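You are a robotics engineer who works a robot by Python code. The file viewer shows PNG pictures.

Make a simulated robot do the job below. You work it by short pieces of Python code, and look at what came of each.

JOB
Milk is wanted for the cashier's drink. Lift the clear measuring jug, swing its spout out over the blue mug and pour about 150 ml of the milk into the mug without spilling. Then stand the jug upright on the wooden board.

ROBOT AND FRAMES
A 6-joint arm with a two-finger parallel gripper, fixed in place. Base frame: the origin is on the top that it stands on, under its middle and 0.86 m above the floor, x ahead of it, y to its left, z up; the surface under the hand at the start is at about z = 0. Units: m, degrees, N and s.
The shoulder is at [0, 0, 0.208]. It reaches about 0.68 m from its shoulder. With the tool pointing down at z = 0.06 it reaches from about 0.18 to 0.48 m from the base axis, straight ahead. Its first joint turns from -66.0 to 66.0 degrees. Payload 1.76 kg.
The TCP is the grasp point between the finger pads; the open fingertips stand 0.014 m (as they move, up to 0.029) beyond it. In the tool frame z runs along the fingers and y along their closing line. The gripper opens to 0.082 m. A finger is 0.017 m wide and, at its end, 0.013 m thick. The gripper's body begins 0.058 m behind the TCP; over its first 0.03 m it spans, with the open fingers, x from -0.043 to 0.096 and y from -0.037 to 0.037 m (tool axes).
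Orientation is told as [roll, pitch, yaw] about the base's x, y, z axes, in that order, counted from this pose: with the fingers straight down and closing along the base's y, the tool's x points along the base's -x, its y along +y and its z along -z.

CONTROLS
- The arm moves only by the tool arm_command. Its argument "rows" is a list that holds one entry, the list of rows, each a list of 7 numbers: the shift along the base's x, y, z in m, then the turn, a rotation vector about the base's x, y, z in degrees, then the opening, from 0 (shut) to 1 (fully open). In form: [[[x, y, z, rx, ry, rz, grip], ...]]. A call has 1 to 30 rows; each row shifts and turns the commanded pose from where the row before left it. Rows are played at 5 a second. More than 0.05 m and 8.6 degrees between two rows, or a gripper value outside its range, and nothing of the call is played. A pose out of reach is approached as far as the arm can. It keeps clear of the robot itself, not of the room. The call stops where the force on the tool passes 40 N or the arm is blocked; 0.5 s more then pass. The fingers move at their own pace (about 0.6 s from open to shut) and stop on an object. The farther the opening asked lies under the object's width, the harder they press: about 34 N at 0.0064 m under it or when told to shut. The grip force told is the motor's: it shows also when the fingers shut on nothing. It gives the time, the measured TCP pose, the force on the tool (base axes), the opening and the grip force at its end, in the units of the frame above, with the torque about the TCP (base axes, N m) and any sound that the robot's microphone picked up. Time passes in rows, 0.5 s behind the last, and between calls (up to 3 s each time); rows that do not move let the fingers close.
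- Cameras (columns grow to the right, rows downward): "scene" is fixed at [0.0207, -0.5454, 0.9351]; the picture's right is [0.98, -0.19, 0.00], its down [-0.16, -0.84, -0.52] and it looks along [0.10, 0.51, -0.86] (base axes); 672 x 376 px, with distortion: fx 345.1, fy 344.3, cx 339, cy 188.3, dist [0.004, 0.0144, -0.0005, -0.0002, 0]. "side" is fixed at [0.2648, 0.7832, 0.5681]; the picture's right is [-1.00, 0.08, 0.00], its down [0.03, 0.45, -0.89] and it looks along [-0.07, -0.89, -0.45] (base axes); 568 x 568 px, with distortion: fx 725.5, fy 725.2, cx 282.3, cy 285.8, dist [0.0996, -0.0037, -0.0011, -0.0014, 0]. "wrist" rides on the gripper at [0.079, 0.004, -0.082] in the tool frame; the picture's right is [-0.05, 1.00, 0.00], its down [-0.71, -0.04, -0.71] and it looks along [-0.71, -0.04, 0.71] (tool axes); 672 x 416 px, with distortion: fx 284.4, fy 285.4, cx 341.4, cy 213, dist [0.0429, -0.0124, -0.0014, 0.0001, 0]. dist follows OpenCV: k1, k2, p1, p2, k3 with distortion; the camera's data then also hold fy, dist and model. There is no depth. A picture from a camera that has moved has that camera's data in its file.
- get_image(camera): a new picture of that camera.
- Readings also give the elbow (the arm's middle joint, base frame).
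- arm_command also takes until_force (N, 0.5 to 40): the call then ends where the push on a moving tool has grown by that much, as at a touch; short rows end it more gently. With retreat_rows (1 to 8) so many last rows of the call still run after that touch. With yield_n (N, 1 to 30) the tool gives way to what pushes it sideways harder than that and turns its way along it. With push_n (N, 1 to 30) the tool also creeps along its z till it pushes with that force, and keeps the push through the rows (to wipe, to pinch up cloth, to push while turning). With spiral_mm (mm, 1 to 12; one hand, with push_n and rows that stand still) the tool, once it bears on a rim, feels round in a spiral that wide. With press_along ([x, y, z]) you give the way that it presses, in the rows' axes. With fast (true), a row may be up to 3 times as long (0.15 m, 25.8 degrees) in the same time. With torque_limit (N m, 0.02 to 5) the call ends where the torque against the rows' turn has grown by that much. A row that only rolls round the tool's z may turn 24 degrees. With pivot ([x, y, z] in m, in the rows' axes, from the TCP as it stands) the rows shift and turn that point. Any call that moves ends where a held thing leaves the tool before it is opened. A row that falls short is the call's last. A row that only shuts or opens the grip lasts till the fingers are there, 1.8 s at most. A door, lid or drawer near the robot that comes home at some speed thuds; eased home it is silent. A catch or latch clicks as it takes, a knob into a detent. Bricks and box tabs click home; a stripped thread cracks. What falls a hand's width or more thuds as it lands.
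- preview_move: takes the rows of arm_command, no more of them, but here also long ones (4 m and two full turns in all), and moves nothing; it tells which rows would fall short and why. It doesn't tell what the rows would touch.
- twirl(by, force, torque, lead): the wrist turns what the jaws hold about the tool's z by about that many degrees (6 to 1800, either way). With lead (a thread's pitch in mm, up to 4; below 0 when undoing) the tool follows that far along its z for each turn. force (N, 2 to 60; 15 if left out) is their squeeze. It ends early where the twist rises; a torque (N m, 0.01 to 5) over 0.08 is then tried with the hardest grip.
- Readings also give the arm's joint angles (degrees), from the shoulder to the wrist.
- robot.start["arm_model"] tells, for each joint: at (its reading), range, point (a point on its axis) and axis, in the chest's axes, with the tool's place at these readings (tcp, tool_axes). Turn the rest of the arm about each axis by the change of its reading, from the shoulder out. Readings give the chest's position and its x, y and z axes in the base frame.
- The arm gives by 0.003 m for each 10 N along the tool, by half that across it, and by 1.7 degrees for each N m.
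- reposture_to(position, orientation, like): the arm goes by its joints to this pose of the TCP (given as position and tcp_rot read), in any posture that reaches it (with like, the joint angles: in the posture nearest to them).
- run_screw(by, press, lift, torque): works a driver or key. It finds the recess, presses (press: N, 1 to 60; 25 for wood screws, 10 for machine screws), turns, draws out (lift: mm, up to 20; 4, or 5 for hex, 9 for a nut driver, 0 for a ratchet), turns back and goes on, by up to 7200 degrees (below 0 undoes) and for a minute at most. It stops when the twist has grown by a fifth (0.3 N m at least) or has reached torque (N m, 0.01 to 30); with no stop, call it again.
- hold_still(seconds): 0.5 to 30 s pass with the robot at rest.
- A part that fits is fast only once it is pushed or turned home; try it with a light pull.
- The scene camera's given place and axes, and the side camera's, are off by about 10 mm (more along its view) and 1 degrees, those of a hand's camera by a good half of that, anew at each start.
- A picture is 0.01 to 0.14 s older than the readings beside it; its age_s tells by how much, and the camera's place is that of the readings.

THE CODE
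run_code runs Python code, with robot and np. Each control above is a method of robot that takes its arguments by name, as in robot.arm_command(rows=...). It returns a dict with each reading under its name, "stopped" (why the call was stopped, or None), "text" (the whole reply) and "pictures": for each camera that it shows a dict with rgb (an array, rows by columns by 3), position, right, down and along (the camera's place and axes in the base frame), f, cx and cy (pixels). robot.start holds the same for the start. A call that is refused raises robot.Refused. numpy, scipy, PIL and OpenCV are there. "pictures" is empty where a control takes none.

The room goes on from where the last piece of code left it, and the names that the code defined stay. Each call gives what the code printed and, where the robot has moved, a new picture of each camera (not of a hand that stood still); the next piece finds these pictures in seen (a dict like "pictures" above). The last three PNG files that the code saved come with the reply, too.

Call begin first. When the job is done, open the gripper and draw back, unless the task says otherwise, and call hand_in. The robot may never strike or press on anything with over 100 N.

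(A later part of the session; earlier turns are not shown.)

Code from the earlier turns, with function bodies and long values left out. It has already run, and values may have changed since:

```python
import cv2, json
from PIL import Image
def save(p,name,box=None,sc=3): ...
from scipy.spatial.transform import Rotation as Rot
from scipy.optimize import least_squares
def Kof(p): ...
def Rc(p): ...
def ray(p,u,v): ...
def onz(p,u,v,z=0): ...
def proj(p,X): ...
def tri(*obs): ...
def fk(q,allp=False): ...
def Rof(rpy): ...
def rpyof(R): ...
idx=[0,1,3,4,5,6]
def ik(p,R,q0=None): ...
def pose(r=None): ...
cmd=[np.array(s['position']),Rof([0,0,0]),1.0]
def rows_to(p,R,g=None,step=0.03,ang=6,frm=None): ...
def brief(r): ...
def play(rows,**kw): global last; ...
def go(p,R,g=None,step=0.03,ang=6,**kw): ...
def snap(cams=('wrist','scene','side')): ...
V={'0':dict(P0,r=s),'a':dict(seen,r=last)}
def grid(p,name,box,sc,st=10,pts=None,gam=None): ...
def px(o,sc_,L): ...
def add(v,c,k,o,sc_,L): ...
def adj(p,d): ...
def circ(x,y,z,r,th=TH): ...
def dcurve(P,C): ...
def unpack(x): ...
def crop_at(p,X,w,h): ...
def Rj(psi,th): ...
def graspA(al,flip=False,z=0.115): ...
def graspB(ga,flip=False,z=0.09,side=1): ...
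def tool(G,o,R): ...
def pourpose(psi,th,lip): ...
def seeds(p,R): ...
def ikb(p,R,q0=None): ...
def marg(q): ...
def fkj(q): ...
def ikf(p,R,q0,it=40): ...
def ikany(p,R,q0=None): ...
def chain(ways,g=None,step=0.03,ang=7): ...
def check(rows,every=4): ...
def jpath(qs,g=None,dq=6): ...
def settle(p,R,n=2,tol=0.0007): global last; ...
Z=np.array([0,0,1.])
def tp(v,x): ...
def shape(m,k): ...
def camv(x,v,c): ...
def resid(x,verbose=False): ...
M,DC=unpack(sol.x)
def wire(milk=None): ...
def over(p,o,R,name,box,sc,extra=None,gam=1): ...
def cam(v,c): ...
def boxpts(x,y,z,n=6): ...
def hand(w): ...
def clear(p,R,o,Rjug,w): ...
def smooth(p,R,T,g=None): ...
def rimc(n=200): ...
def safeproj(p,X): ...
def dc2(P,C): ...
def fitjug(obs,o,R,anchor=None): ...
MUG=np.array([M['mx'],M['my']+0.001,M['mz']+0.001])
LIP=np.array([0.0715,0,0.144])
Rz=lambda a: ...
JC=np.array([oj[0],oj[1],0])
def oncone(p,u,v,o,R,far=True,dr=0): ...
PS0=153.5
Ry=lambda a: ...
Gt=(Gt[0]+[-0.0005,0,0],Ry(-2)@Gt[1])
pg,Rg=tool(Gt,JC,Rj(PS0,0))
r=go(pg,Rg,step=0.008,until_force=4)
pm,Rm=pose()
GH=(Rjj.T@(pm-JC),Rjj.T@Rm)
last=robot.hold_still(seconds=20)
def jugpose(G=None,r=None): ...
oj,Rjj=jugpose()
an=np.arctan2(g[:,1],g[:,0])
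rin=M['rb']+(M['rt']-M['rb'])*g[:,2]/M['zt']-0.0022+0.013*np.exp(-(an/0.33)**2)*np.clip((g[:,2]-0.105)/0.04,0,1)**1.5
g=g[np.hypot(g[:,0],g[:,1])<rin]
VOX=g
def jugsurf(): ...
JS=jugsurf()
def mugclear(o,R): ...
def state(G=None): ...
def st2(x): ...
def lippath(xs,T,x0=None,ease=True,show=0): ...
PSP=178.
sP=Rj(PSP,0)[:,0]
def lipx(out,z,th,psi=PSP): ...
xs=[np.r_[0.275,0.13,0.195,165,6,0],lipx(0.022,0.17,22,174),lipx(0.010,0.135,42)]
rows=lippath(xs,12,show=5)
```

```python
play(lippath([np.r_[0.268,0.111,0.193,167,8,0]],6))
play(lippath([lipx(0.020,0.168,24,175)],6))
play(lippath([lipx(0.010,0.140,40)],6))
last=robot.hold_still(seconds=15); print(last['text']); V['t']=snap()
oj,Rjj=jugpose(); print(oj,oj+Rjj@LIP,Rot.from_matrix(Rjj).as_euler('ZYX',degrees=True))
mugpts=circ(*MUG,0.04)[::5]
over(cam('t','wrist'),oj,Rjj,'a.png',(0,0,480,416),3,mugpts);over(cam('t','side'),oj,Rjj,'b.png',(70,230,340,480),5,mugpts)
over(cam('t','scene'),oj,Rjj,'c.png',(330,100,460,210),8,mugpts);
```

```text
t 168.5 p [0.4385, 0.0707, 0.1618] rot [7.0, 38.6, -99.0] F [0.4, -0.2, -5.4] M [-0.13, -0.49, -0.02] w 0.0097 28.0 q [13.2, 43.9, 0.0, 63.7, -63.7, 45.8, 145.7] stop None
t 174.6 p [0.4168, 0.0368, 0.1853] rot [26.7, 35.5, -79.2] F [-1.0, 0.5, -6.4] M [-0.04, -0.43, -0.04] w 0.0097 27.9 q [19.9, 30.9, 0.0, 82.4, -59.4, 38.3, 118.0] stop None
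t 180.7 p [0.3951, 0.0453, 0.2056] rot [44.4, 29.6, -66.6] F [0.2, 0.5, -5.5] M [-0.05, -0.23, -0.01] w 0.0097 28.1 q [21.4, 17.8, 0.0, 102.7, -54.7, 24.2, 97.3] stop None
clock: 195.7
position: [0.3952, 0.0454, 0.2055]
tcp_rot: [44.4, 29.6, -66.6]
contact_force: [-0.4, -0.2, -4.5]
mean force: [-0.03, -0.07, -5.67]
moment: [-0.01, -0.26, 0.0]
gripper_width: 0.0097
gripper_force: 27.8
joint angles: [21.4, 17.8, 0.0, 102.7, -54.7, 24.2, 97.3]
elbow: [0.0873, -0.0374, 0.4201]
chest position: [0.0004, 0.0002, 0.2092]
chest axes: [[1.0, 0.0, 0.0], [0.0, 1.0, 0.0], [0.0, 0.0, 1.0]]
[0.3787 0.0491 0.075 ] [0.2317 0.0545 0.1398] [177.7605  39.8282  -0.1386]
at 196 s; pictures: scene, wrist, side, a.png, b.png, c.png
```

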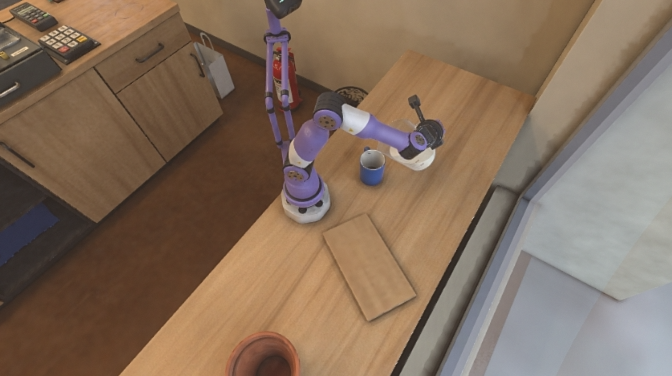

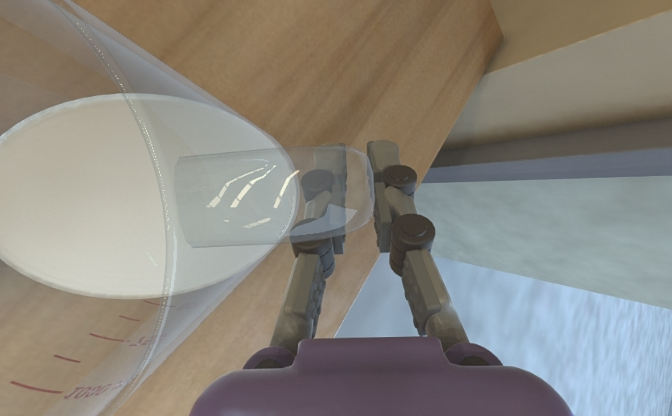

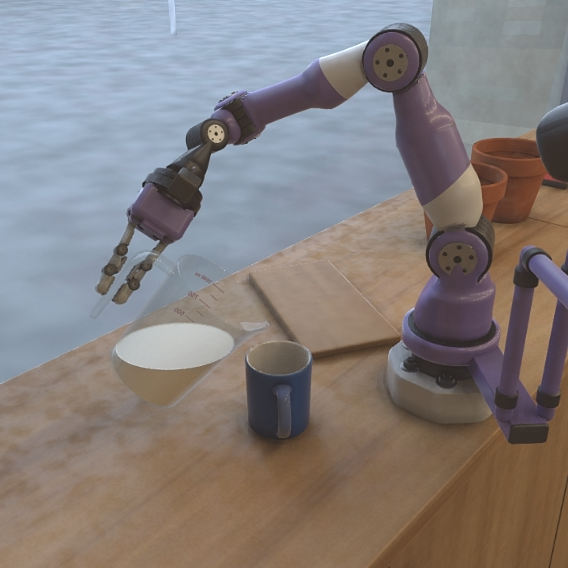

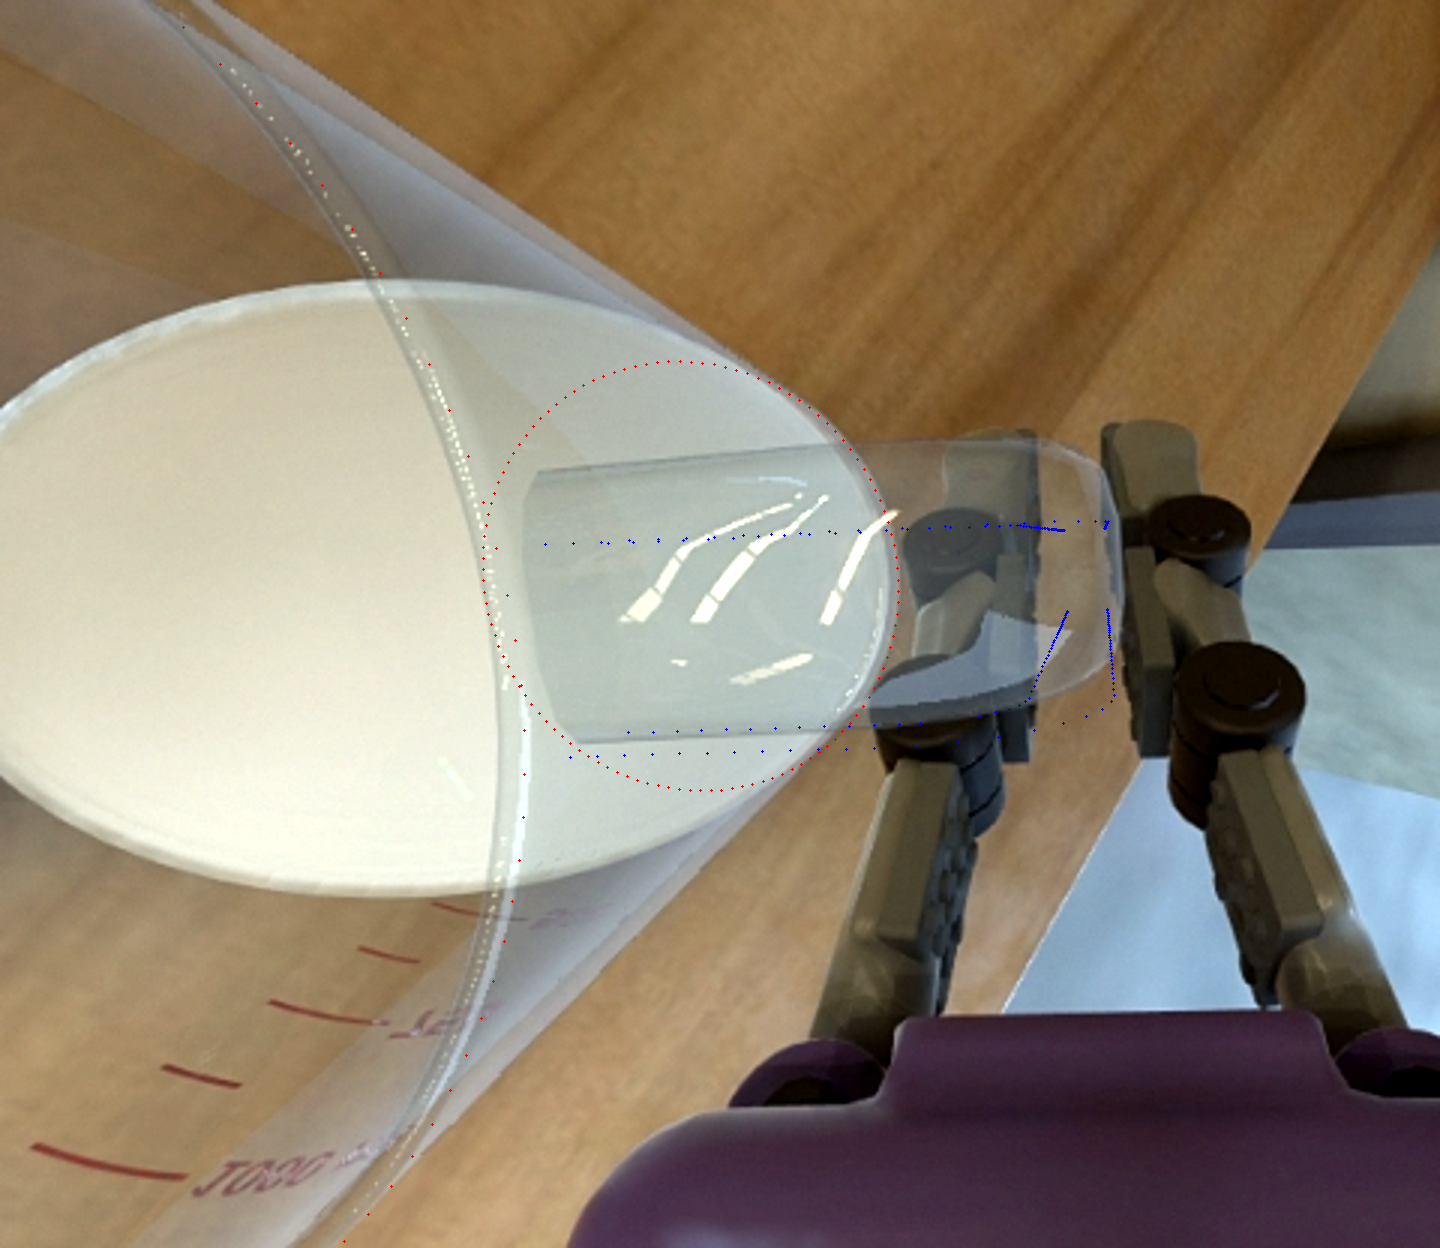

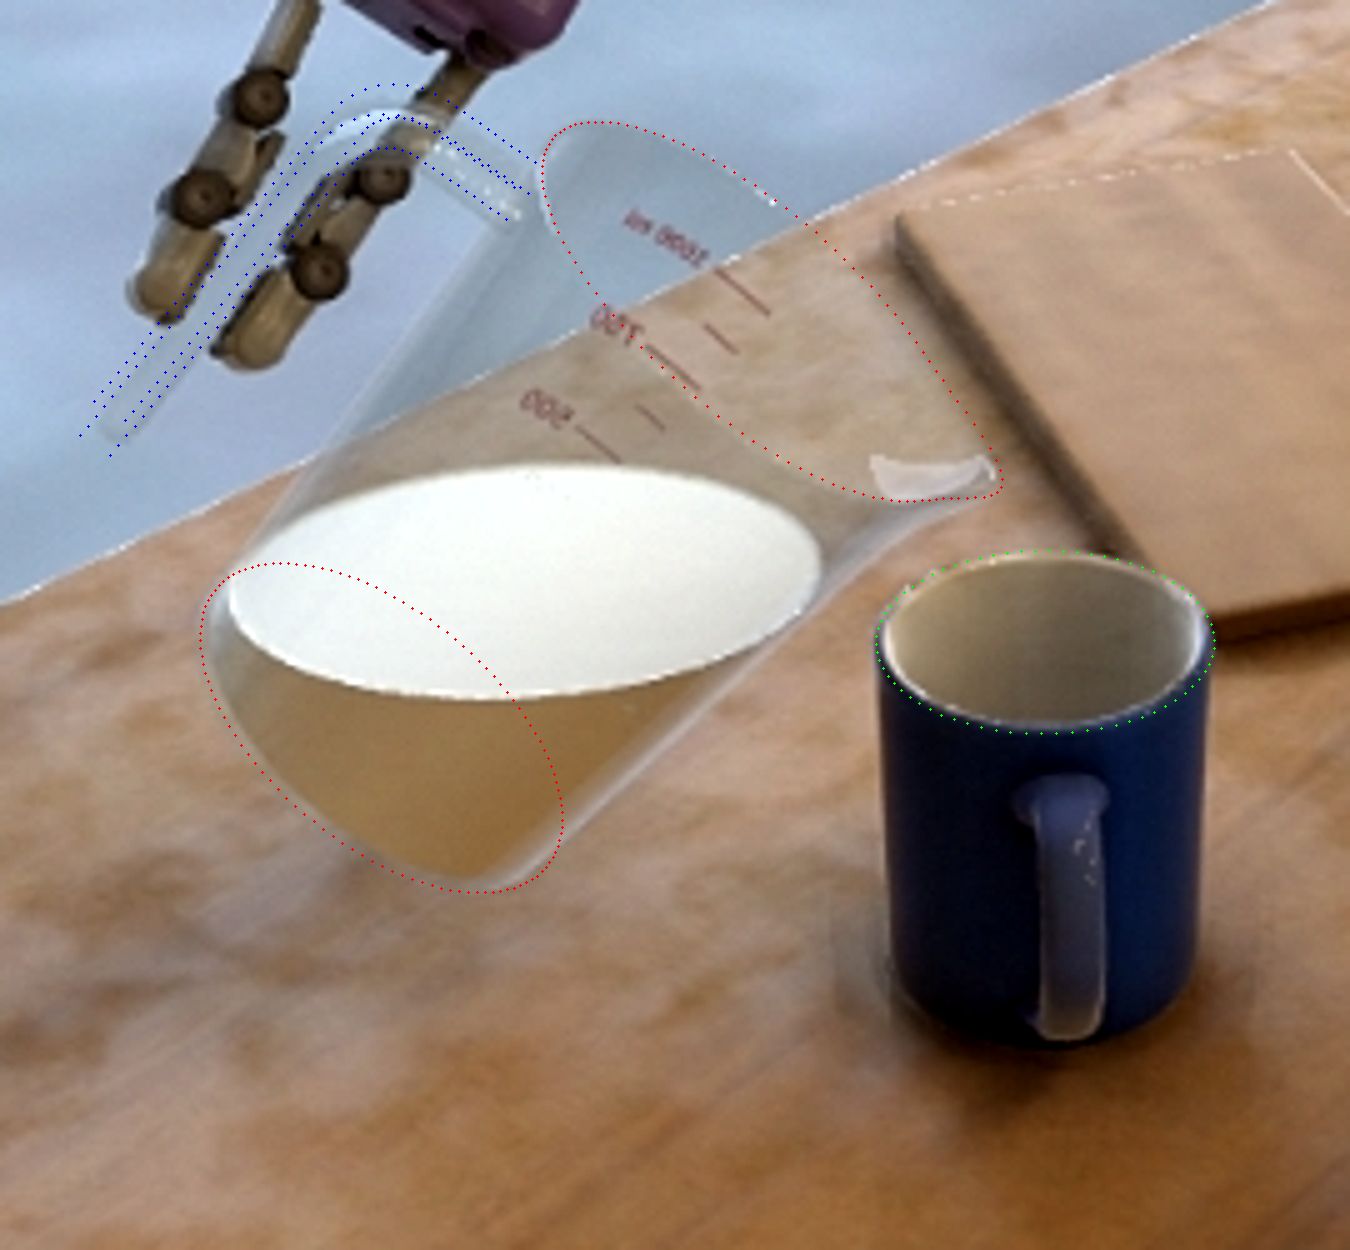

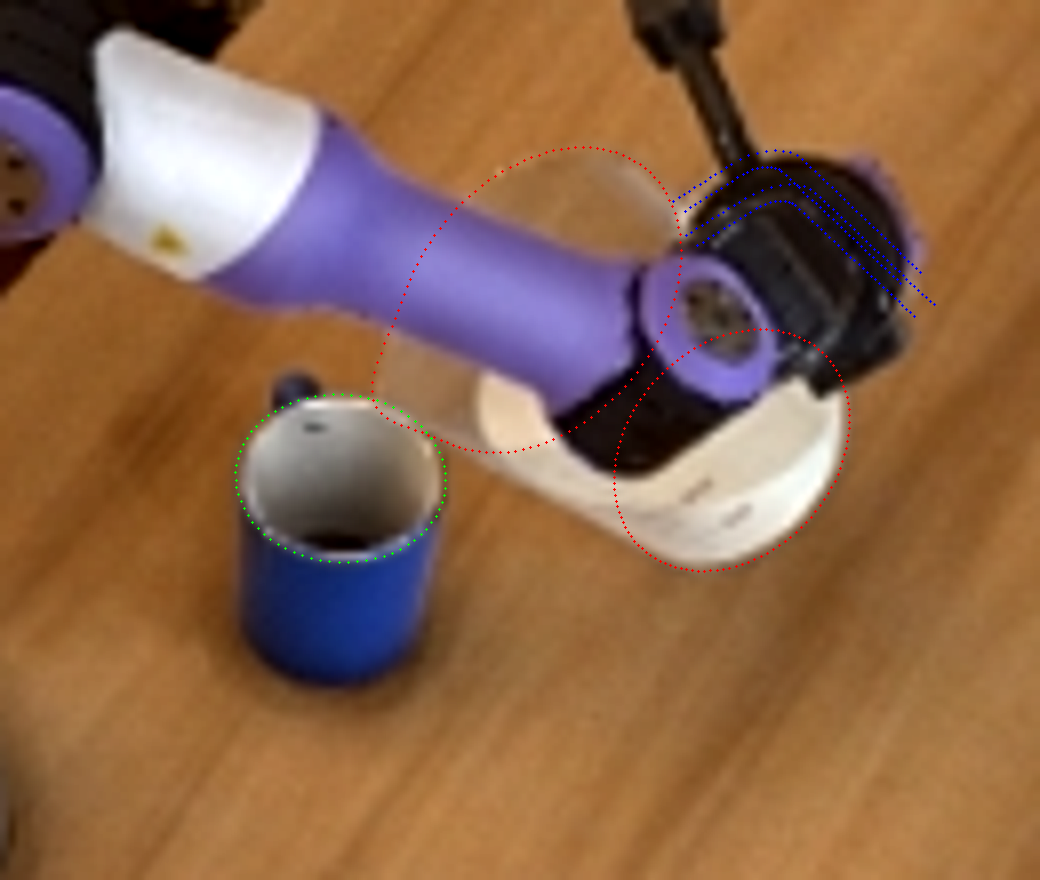

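```python
def meas():
    o,R=jugpose(); e=Rot.from_matrix(R).as_euler('ZYX',degrees=True); print('   lip-mug',((o+R@LIP-MUG)*1000).round(1),'ypr',e.round(2),'clear',mugclear(o,R)); return e[1]
play(lippath([lipx(0.006,0.122,49)],5)); last=robot.hold_still(seconds=10); print(last['mean force'],last['moment']); meas(); V['u']=snap()
oj,Rjj=jugpose()
a=grid(V['u']['side'],'a.png',(190,290,330,410),8,gam=1);over(cam('u','side'),oj,Rjj,'b.png',(90,230,340,460),5,mugpts)
over(cam('u','scene'),oj,Rjj,'c.png',(330,100,460,210),8,mugpts);
```

```text
t 201.7 p [0.3793, 0.0446, 0.2113] rot [53.8, 25.7, -62.0] F [-0.2, -0.1, -5.6] M [-0.06, -0.22, 0.01] w 0.0097 28.3 q [24.1, 11.9, 0.0, 113.8, -55.4, 15.1, 86.2] stop None
[-0.02, -0.04, -5.59] [-0.04, -0.18, 0.02]
   lip-mug [ 6.8 -1.  23.9] ypr [177.51  49.01  -0.82] clear (8, 43, 41)
at 212 s; pictures: scene, wrist, side, a.png, b.png, c.png
```

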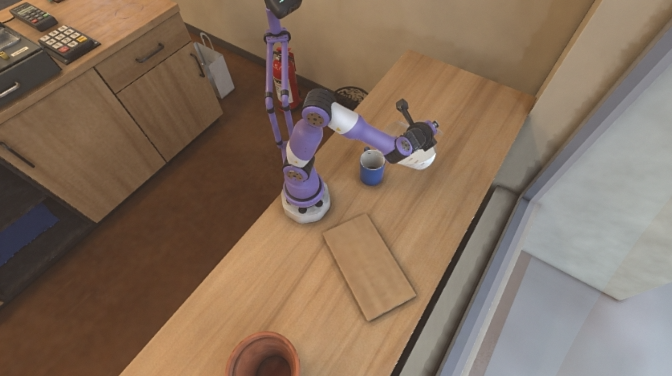

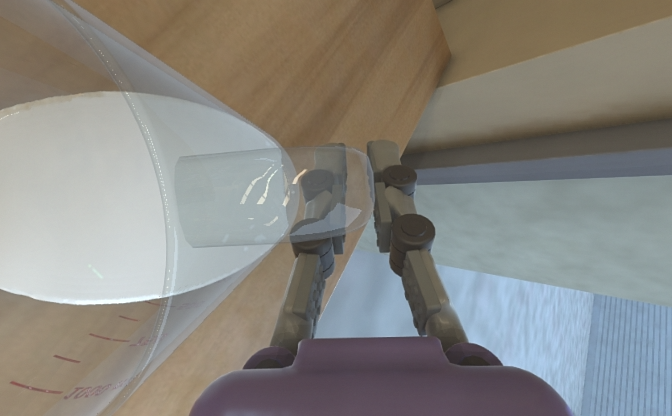

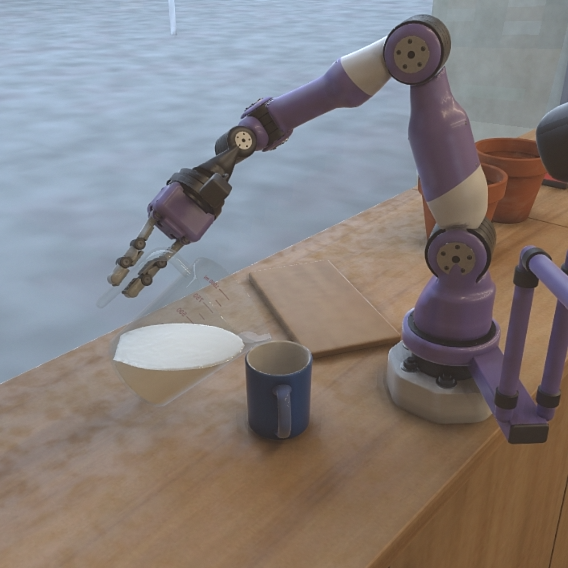

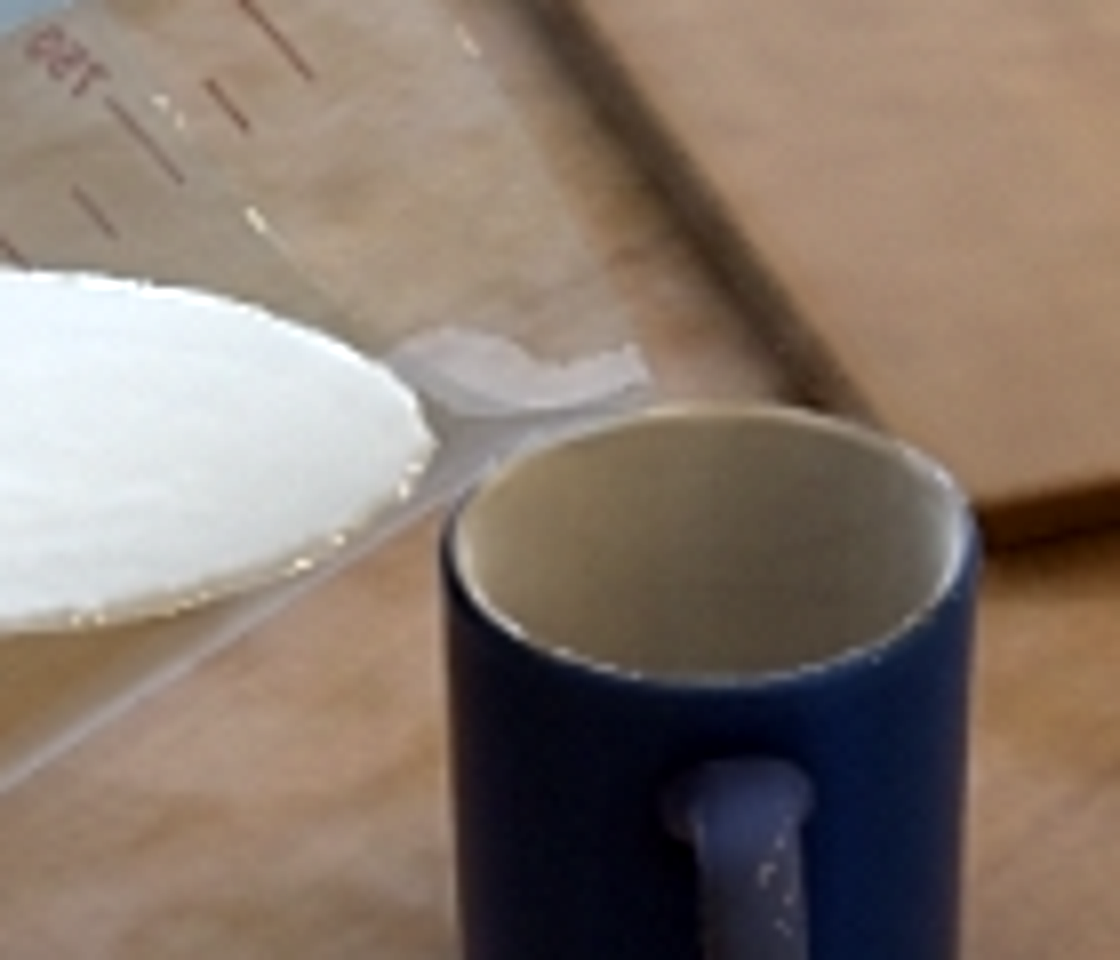

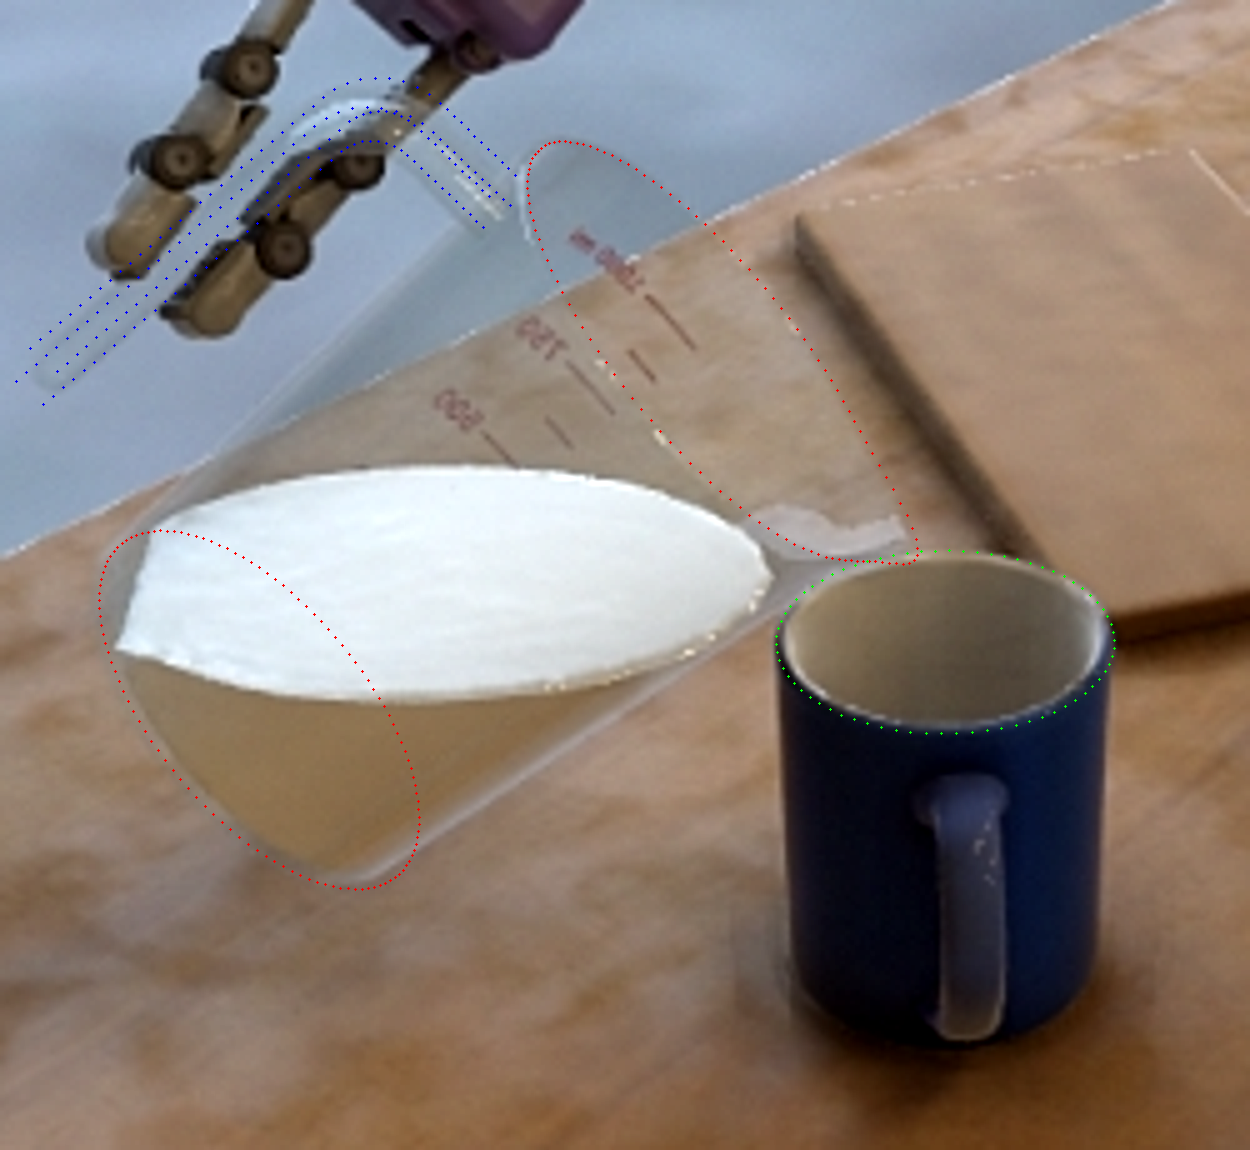

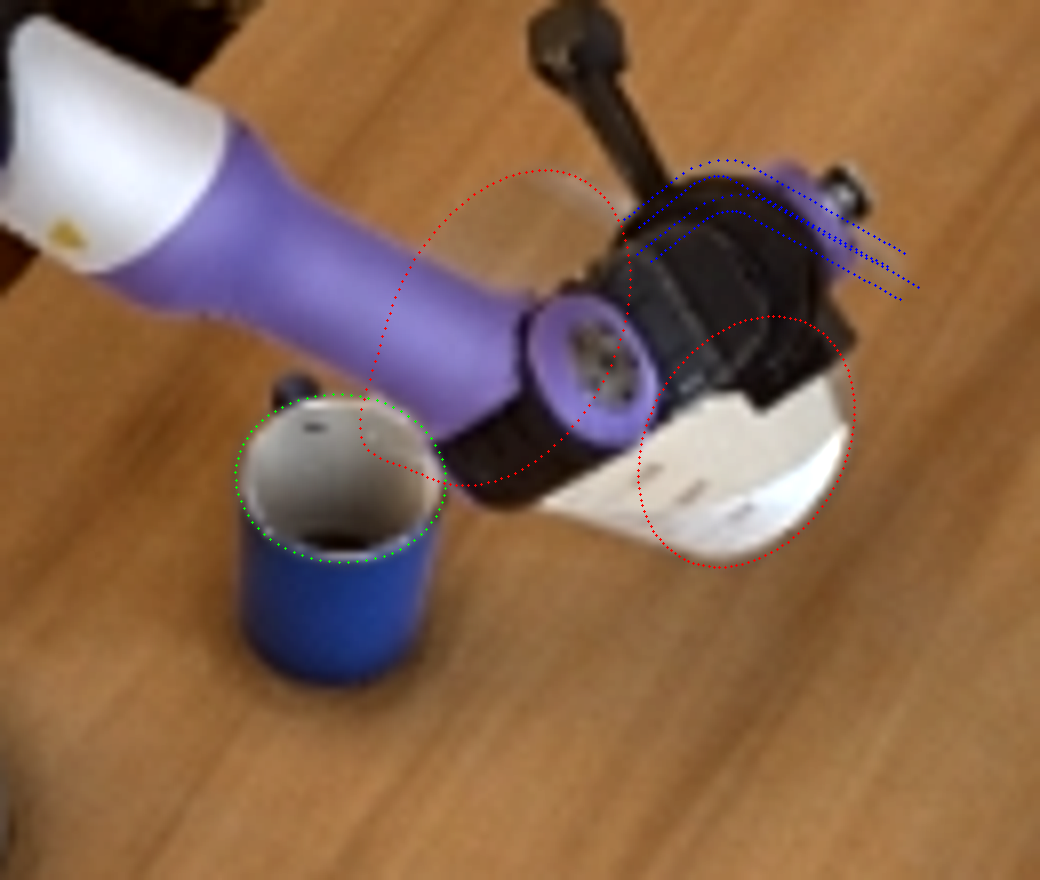

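```python
def film(fr,name,box=(200,300,330,450),sc=3):
    ims=[grid(f,None,box,sc) for f in fr]
    while len(ims)%4: ims.append(np.zeros_like(ims[0]))
    Image.fromarray(np.vstack([np.hstack(ims[i:i+4]) for i in range(0,len(ims),4)])).save(name)
def sidepic():
    r=robot.get_image(camera='side'); return r['pictures']['side']
def pour(th,T,hold,back=49,Tb=1.6,z=0.120):
    global last
    fr=[]
    play(lippath([lipx(0.006,z,th)],T)); meas(); t0=last['clock']; fr.append(sidepic())
    while True:
        last=robot.hold_still(seconds=0.5); fr.append(sidepic()); print('   hold',round(last['clock']-t0,1),last['mean force'],last['moment'])
        if last['clock']-t0>=hold: break
    meas()
    play(lippath([lipx(0.006,0.122,back)],Tb)); fr.append(sidepic())
    last=robot.hold_still(seconds=2); last=robot.hold_still(seconds=20); print(last['mean force'],last['moment']); meas(); fr.append(sidepic())
    return fr
fr=pour(56,2.4,2.0); film(fr,'a.png'); V['v']=snap()
grid(V['v']['scene'],'b.png',(340,130,420,200),10);
```

```text
t 214.9 p [0.3673, 0.0456, 0.2275] rot [60.2, 22.1, -59.7] F [-0.1, 0.2, -5.8] M [-0.03, -0.15, 0.04] w 0.0097 28.2 q [26.4, 6.7, 0.0, 120.5, -57.3, 10.0, 80.2] stop None
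   lip-mug [ 6.9  0.3 22.7] ypr [177.18  55.87  -0.86] clear (12, 43, 55)
   hold 1.2 [-0.51, -0.17, -5.59] [-0.02, -0.17, 0.01]
   hold 2.4 [-0.05, -0.11, -5.24] [-0.02, -0.14, -0.02]
   lip-mug [ 7.   0.2 22.8] ypr [177.18  55.87  -0.86] clear (12, 43, 55)
t 219.9 p [0.3796, 0.0462, 0.2126] rot [53.7, 25.4, -61.9] F [-0.5, -0.2, -5.2] M [0.0, -0.19, 0.01] w 0.0097 27.9 q [24.1, 11.9, 0.0, 113.7, -55.3, 15.3, 86.2] stop None
[0.01, 0.05, -5.42] [0.02, -0.22, 0.0]
   lip-mug [ 7.1 -0.4 25.3] ypr [178.1   49.    -0.28] clear (9, 43, 42)
at 243 s; pictures: scene, wrist, side, a.png, b.png
```

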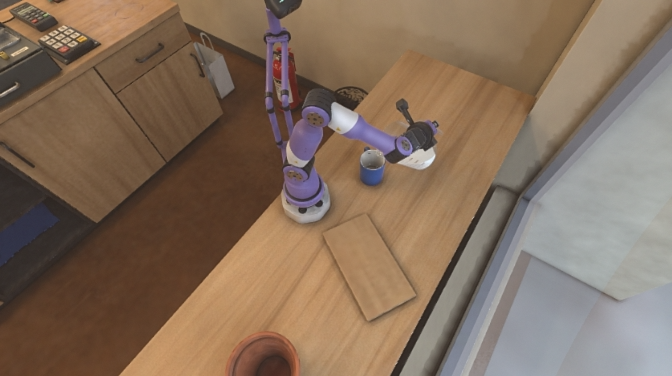

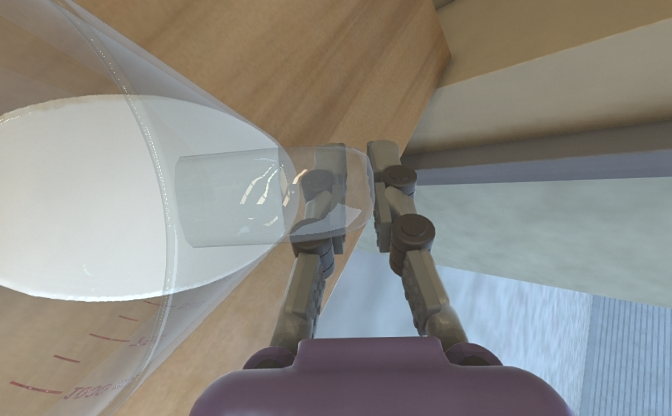

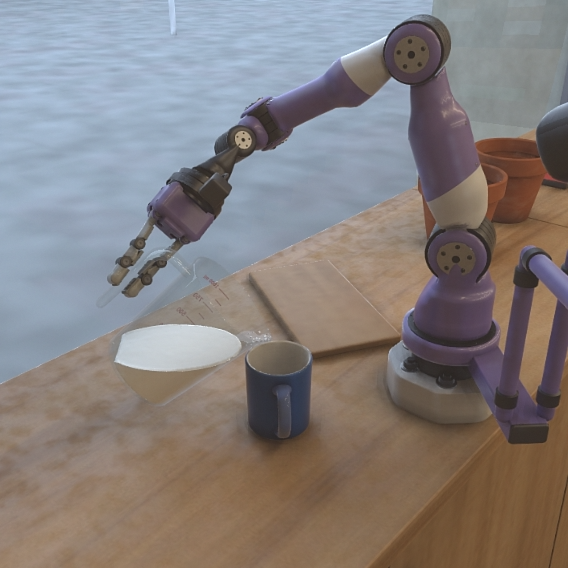

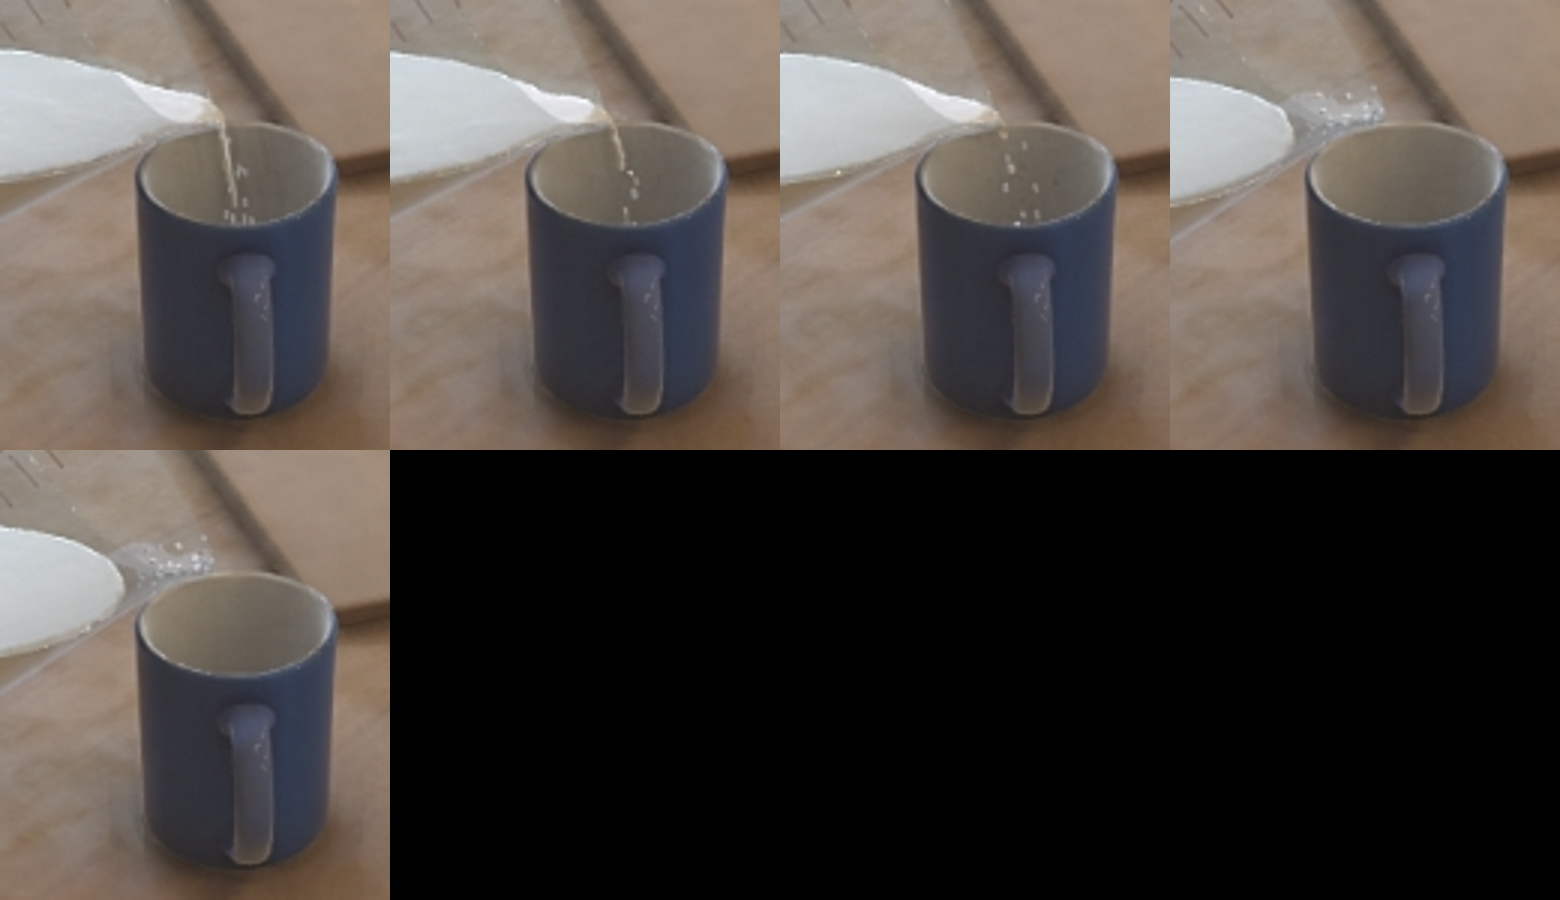

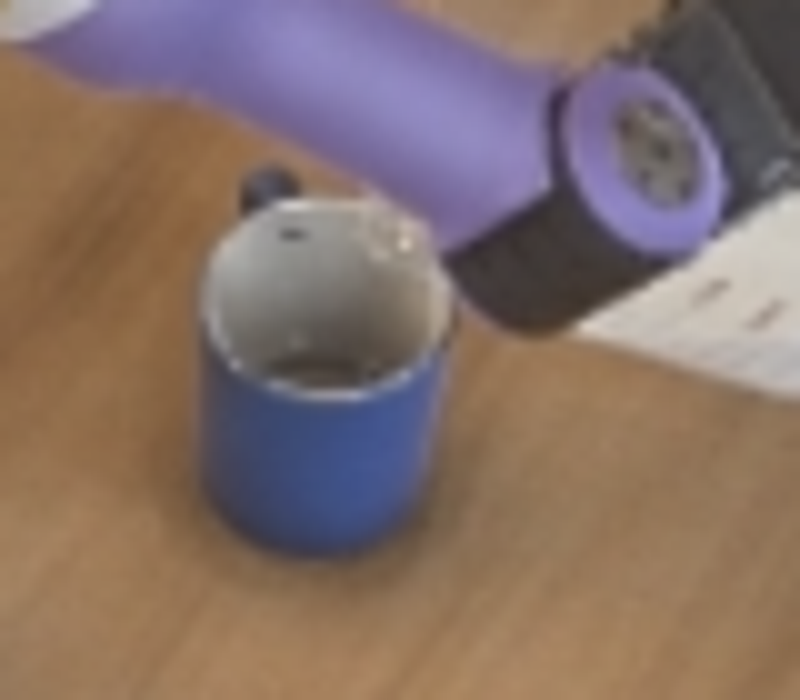

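```python
def pour2(th0,th,T,hold,back=49,z=0.119,out=0.007):
    global last
    fr=[]
    xs=[lipx(out,z+0.001,th0),lipx(out,z,th0+(th-th0)/3),lipx(out,z,th0+(th-th0)*2/3),lipx(out,z,th)]
    play(lippath(xs,T,ease=False)); meas(); t0=last['clock']; fr.append(sidepic())
    while True:
        last=robot.hold_still(seconds=0.5); fr.append(sidepic()); print('   hold',round(last['clock']-t0,1),last['mean force'],last['moment'])
        if last['clock']-t0>=hold: break
    meas()
    play(lippath([lipx(0.006,0.122,back)],2.4)); fr.append(sidepic())
    last=robot.hold_still(seconds=2); last=robot.hold_still(seconds=28); print(last['mean force'],last['moment']); meas(); fr.append(sidepic())
    return fr
play(lippath([lipx(0.0065,0.121,52)],1.6))
fr=pour2(55,60.5,6,2.0); film(fr,'a.png'); V['w']=snap()
grid(V['w']['scene'],'b.png',(340,130,420,200),10);
```

```text
t 244.2 p [0.376, 0.0448, 0.2194] rot [56.4, 24.1, -60.8] F [-0.1, -0.8, -5.3] M [-0.01, -0.15, 0.01] w 0.0097 28.3 q [25.0, 9.9, 0.0, 116.1, -56.2, 13.2, 83.9] stop None
t 250.9 p [0.3609, 0.0456, 0.2381] rot [63.8, 19.4, -58.2] F [1.2, 0.6, -5.3] M [-0.02, -0.09, 0.01] w 0.0097 27.8 q [27.9, 3.6, 0.0, 123.8, -58.9, 7.6, 76.6] stop None
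   lip-mug [ 9.  -1.4 23.2] ypr [178.04  60.17  -0.11] clear (15, 45, 65)
   hold 1.3 [0.17, -0.41, -4.98] [-0.01, -0.08, -0.04]
   hold 2.5 [0.01, 0.18, -4.6] [-0.04, -0.08, -0.02]
   lip-mug [ 9.  -1.4 23.2] ypr [178.04  60.17  -0.11] clear (15, 45, 65)
t 257.0 p [0.3793, 0.0449, 0.2127] rot [53.9, 25.6, -62.3] F [0.0, 0.2, -4.6] M [0.01, -0.08, -0.02] w 0.0097 27.5 q [24.1, 11.7, 0.0, 114.0, -55.1, 14.9, 86.3] stop None
[-0.03, -0.04, -4.45] [0.02, -0.16, 0.02]
   lip-mug [ 7.1  0.1 25.2] ypr [177.31  49.06  -0.68] clear (9, 43, 42)
at 287 s; pictures: scene, wrist, side, a.png, b.png
```

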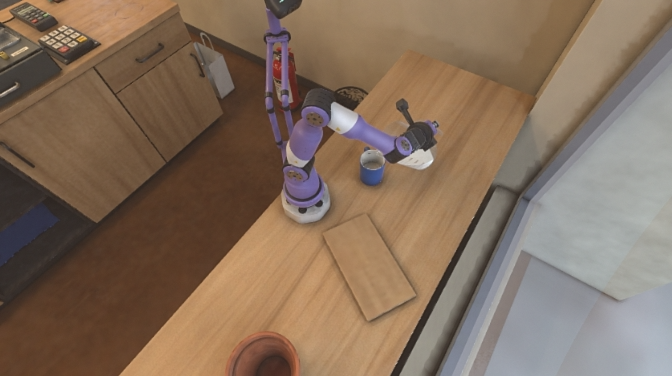

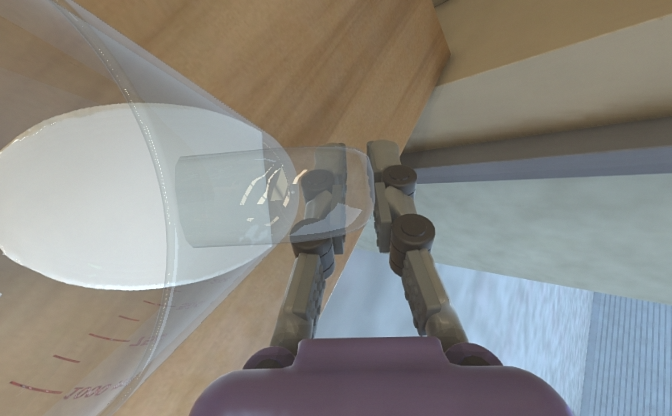

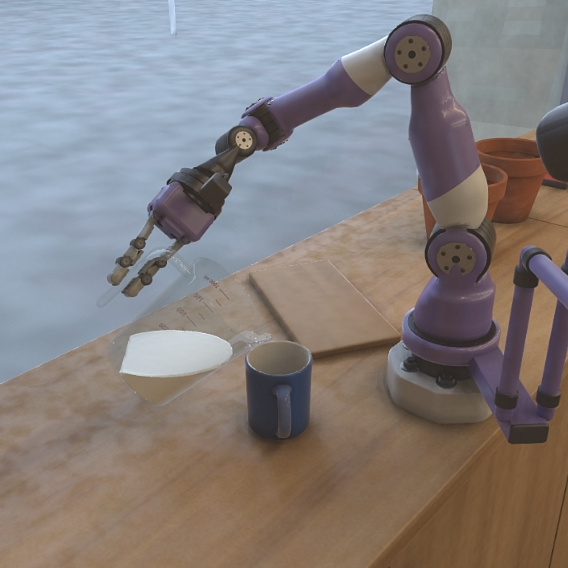

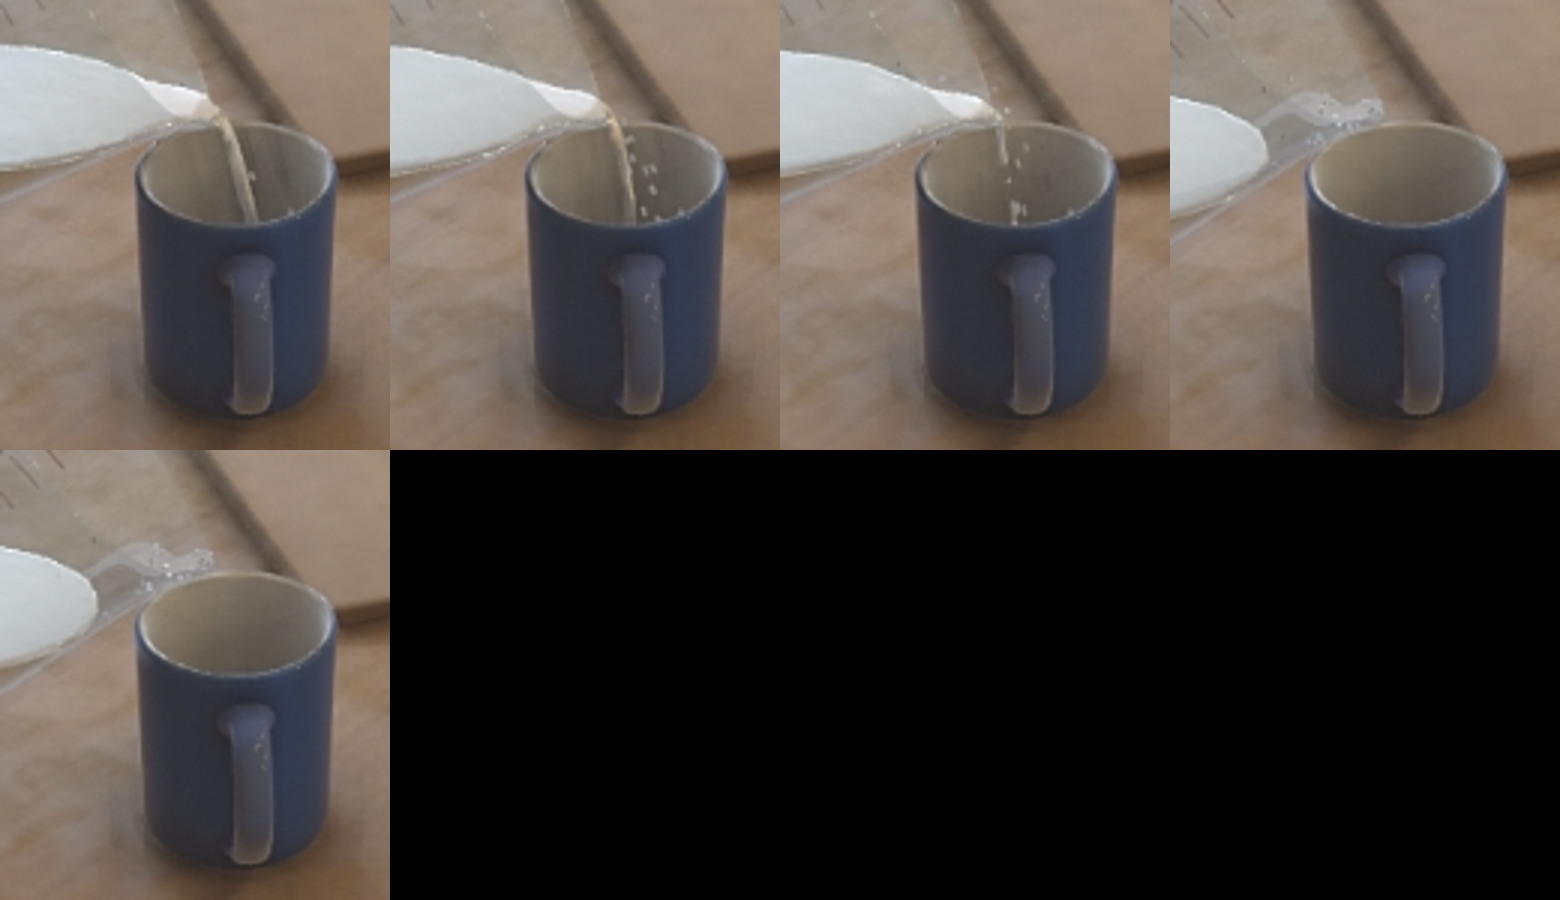

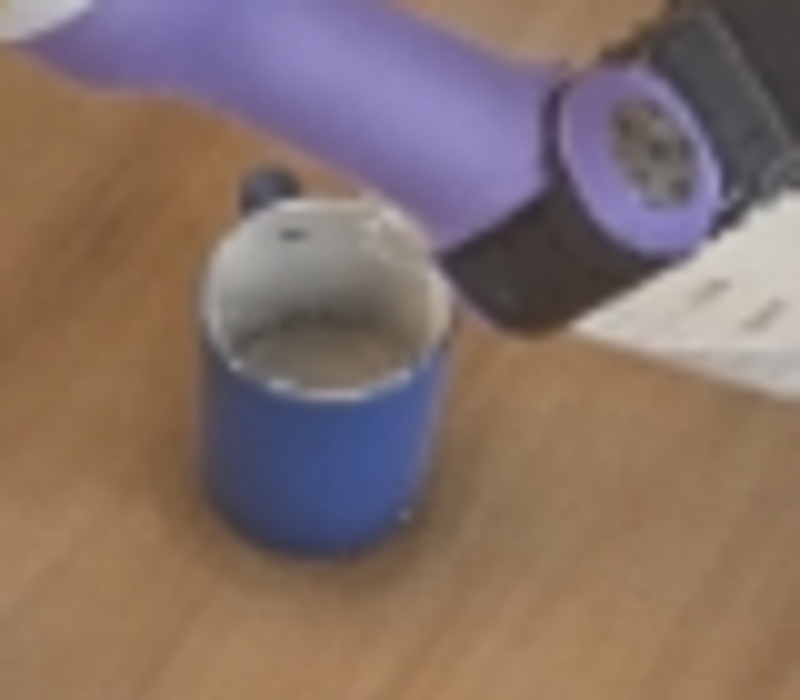

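```python
def milkedge(p,box=(100,310,255,385)):
    a=p['rgb'][box[1]:box[3],box[0]:box[2]].astype(float); b=cv2.resize(a[...,2]+a[...,1],None,fx=4,fy=4,interpolation=cv2.INTER_CUBIC)/2
    hi=np.percentile(b,90); m=(b>hi-32).astype(np.uint8); m=cv2.morphologyEx(m,cv2.MORPH_OPEN,np.ones((13,13),np.uint8))
    c=max(cv2.findContours(m,cv2.RETR_EXTERNAL,cv2.CHAIN_APPROX_NONE)[0],key=cv2.contourArea)[:,0,:]
    return (c[::12]+.5)/4-.5+box[:2]
def levelcurve(o,R,h):
    th=np.linspace(-np.pi,np.pi,181); k=(M['rt']-M['rb'])/M['zt']; r0=M['rb']-0.0022; n=R[2]
    c=n[0]*np.cos(th)+n[1]*np.sin(th); z=(h-o[2]-r0*c)/(n[2]+k*c); r=r0+k*z; X=np.c_[r*np.cos(th),r*np.sin(th),z]
    X=X[z>0.0045]; return o+np.r_[X,X[:1]]@R.T
def voljug(v):
    v=V[v] if isinstance(v,str) else v
    o,R=jugpose(r=v['r']); c=cam(v,'side'); P=milkedge(v['side'])
    f=lambda x: np.r_[dc2(P,proj(c,levelcurve(o,R,x[0]))+x[1:3]),x[1:3]*0.5]
    h0=np.quantile((o+VOX[::20]@R.T)[:,2],330/(len(VOX)/1000))
    x=least_squares(f,[h0,0,0],loss='soft_l1',x_scale=[.001,1,1]).x
    h1=least_squares(lambda y:f(np.r_[y,0,0]),[h0],loss='soft_l1',x_scale=.001).x[0]
    zz=(o+VOX@R.T)[:,2]
    return round((zz<x[0]).sum()/1000,1),x[1:].round(1),round((zz<h1).sum()/1000,1),P,proj(c,levelcurve(o,R,x[0]))+x[1:3]
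ims=[]
for v in 'tuvw':
    a=voljug(v); print(v,a[:3]); ims.append(grid(V[v]['side'],None,(100,300,280,410),4,pts=[(a[3],(255,0,0)),(a[4],(0,0,255))]))
Image.fromarray(np.vstack([np.hstack(ims[:2]),np.hstack(ims[2:])])).save('a.png')
Image.fromarray(np.hstack([grid(V[v]['side'],None,(190,380,320,460),5,gam=1) for v in 'uw'])).save('b.png')
```

```text
code23:12: RuntimeWarning: invalid value encountered in divide
  t=np.clip(((q-A)*D).sum(1)/(D*D).sum(1),0,1);E=q-(A+t[:,None]*D);d=np.hypot(*E.T);i=d.argmin()
Traceback (most recent call last):
  File "code36", line 22, in <module>
    a=voljug(v); print(v,a[:3]); ims.append(grid(V[v]['side'],None,(100,300,280,410),4,pts=[(a[3],(255,0,0)),(a[4],(0,0,255))]))
  File "code36", line 16, in voljug
    x=least_squares(f,[h0,0,0],loss='soft_l1',x_scale=[.001,1,1]).x
      ~~~~~~~~~~~~~^^^^^^^^^^^^^^^^^^^^^^^^^^^^^^^^^^^^^^^^^^^^^^
ValueError: array must not contain infs or NaNs
at 287 s; pictures: none, as the robot has not moved
```

```python
def dc2(P,C):
    A=C[:-1];B=C[1:];ok=np.isfinite(A[:,0])&np.isfinite(B[:,0])&(np.hypot(*(B-A).T)>1e-6);A=A[ok];D=B[ok]-A;out=[]
    for q in P:
        t=np.clip(((q-A)*D).sum(1)/(D*D).sum(1),0,1);E=q-(A+t[:,None]*D);d=np.hypot(*E.T);i=d.argmin()
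        out.append(d[i]*np.sign(D[i,0]*E[i,1]-D[i,1]*E[i,0]))
    return np.array(out)
ims=[]
for v in 'tuvw':
    a=voljug(v); print(v,a[:3]); ims.append(grid(V[v]['side'],None,(100,300,280,410),4,pts=[(a[3],(255,0,0)),(a[4],(0,0,255))]))
Image.fromarray(np.vstack([np.hstack(ims[:2]),np.hstack(ims[2:])])).save('a.png')
Image.fromarray(np.hstack([grid(V[v]['side'],None,(190,380,320,460),5,gam=1) for v in 'uw'])).save('b.png')
```

```text
t (np.float64(391.4), array([-0. , -1.1]), np.float64(405.8))
u (np.float64(369.2), array([-2. , -3.4]), np.float64(419.2))
v (np.float64(351.2), array([-1.9, -2.9]), np.float64(393.4))
w (np.float64(268.1), array([-1.8, -2.5]), np.float64(297.5))
at 287 s; pictures: a.png, b.png
```

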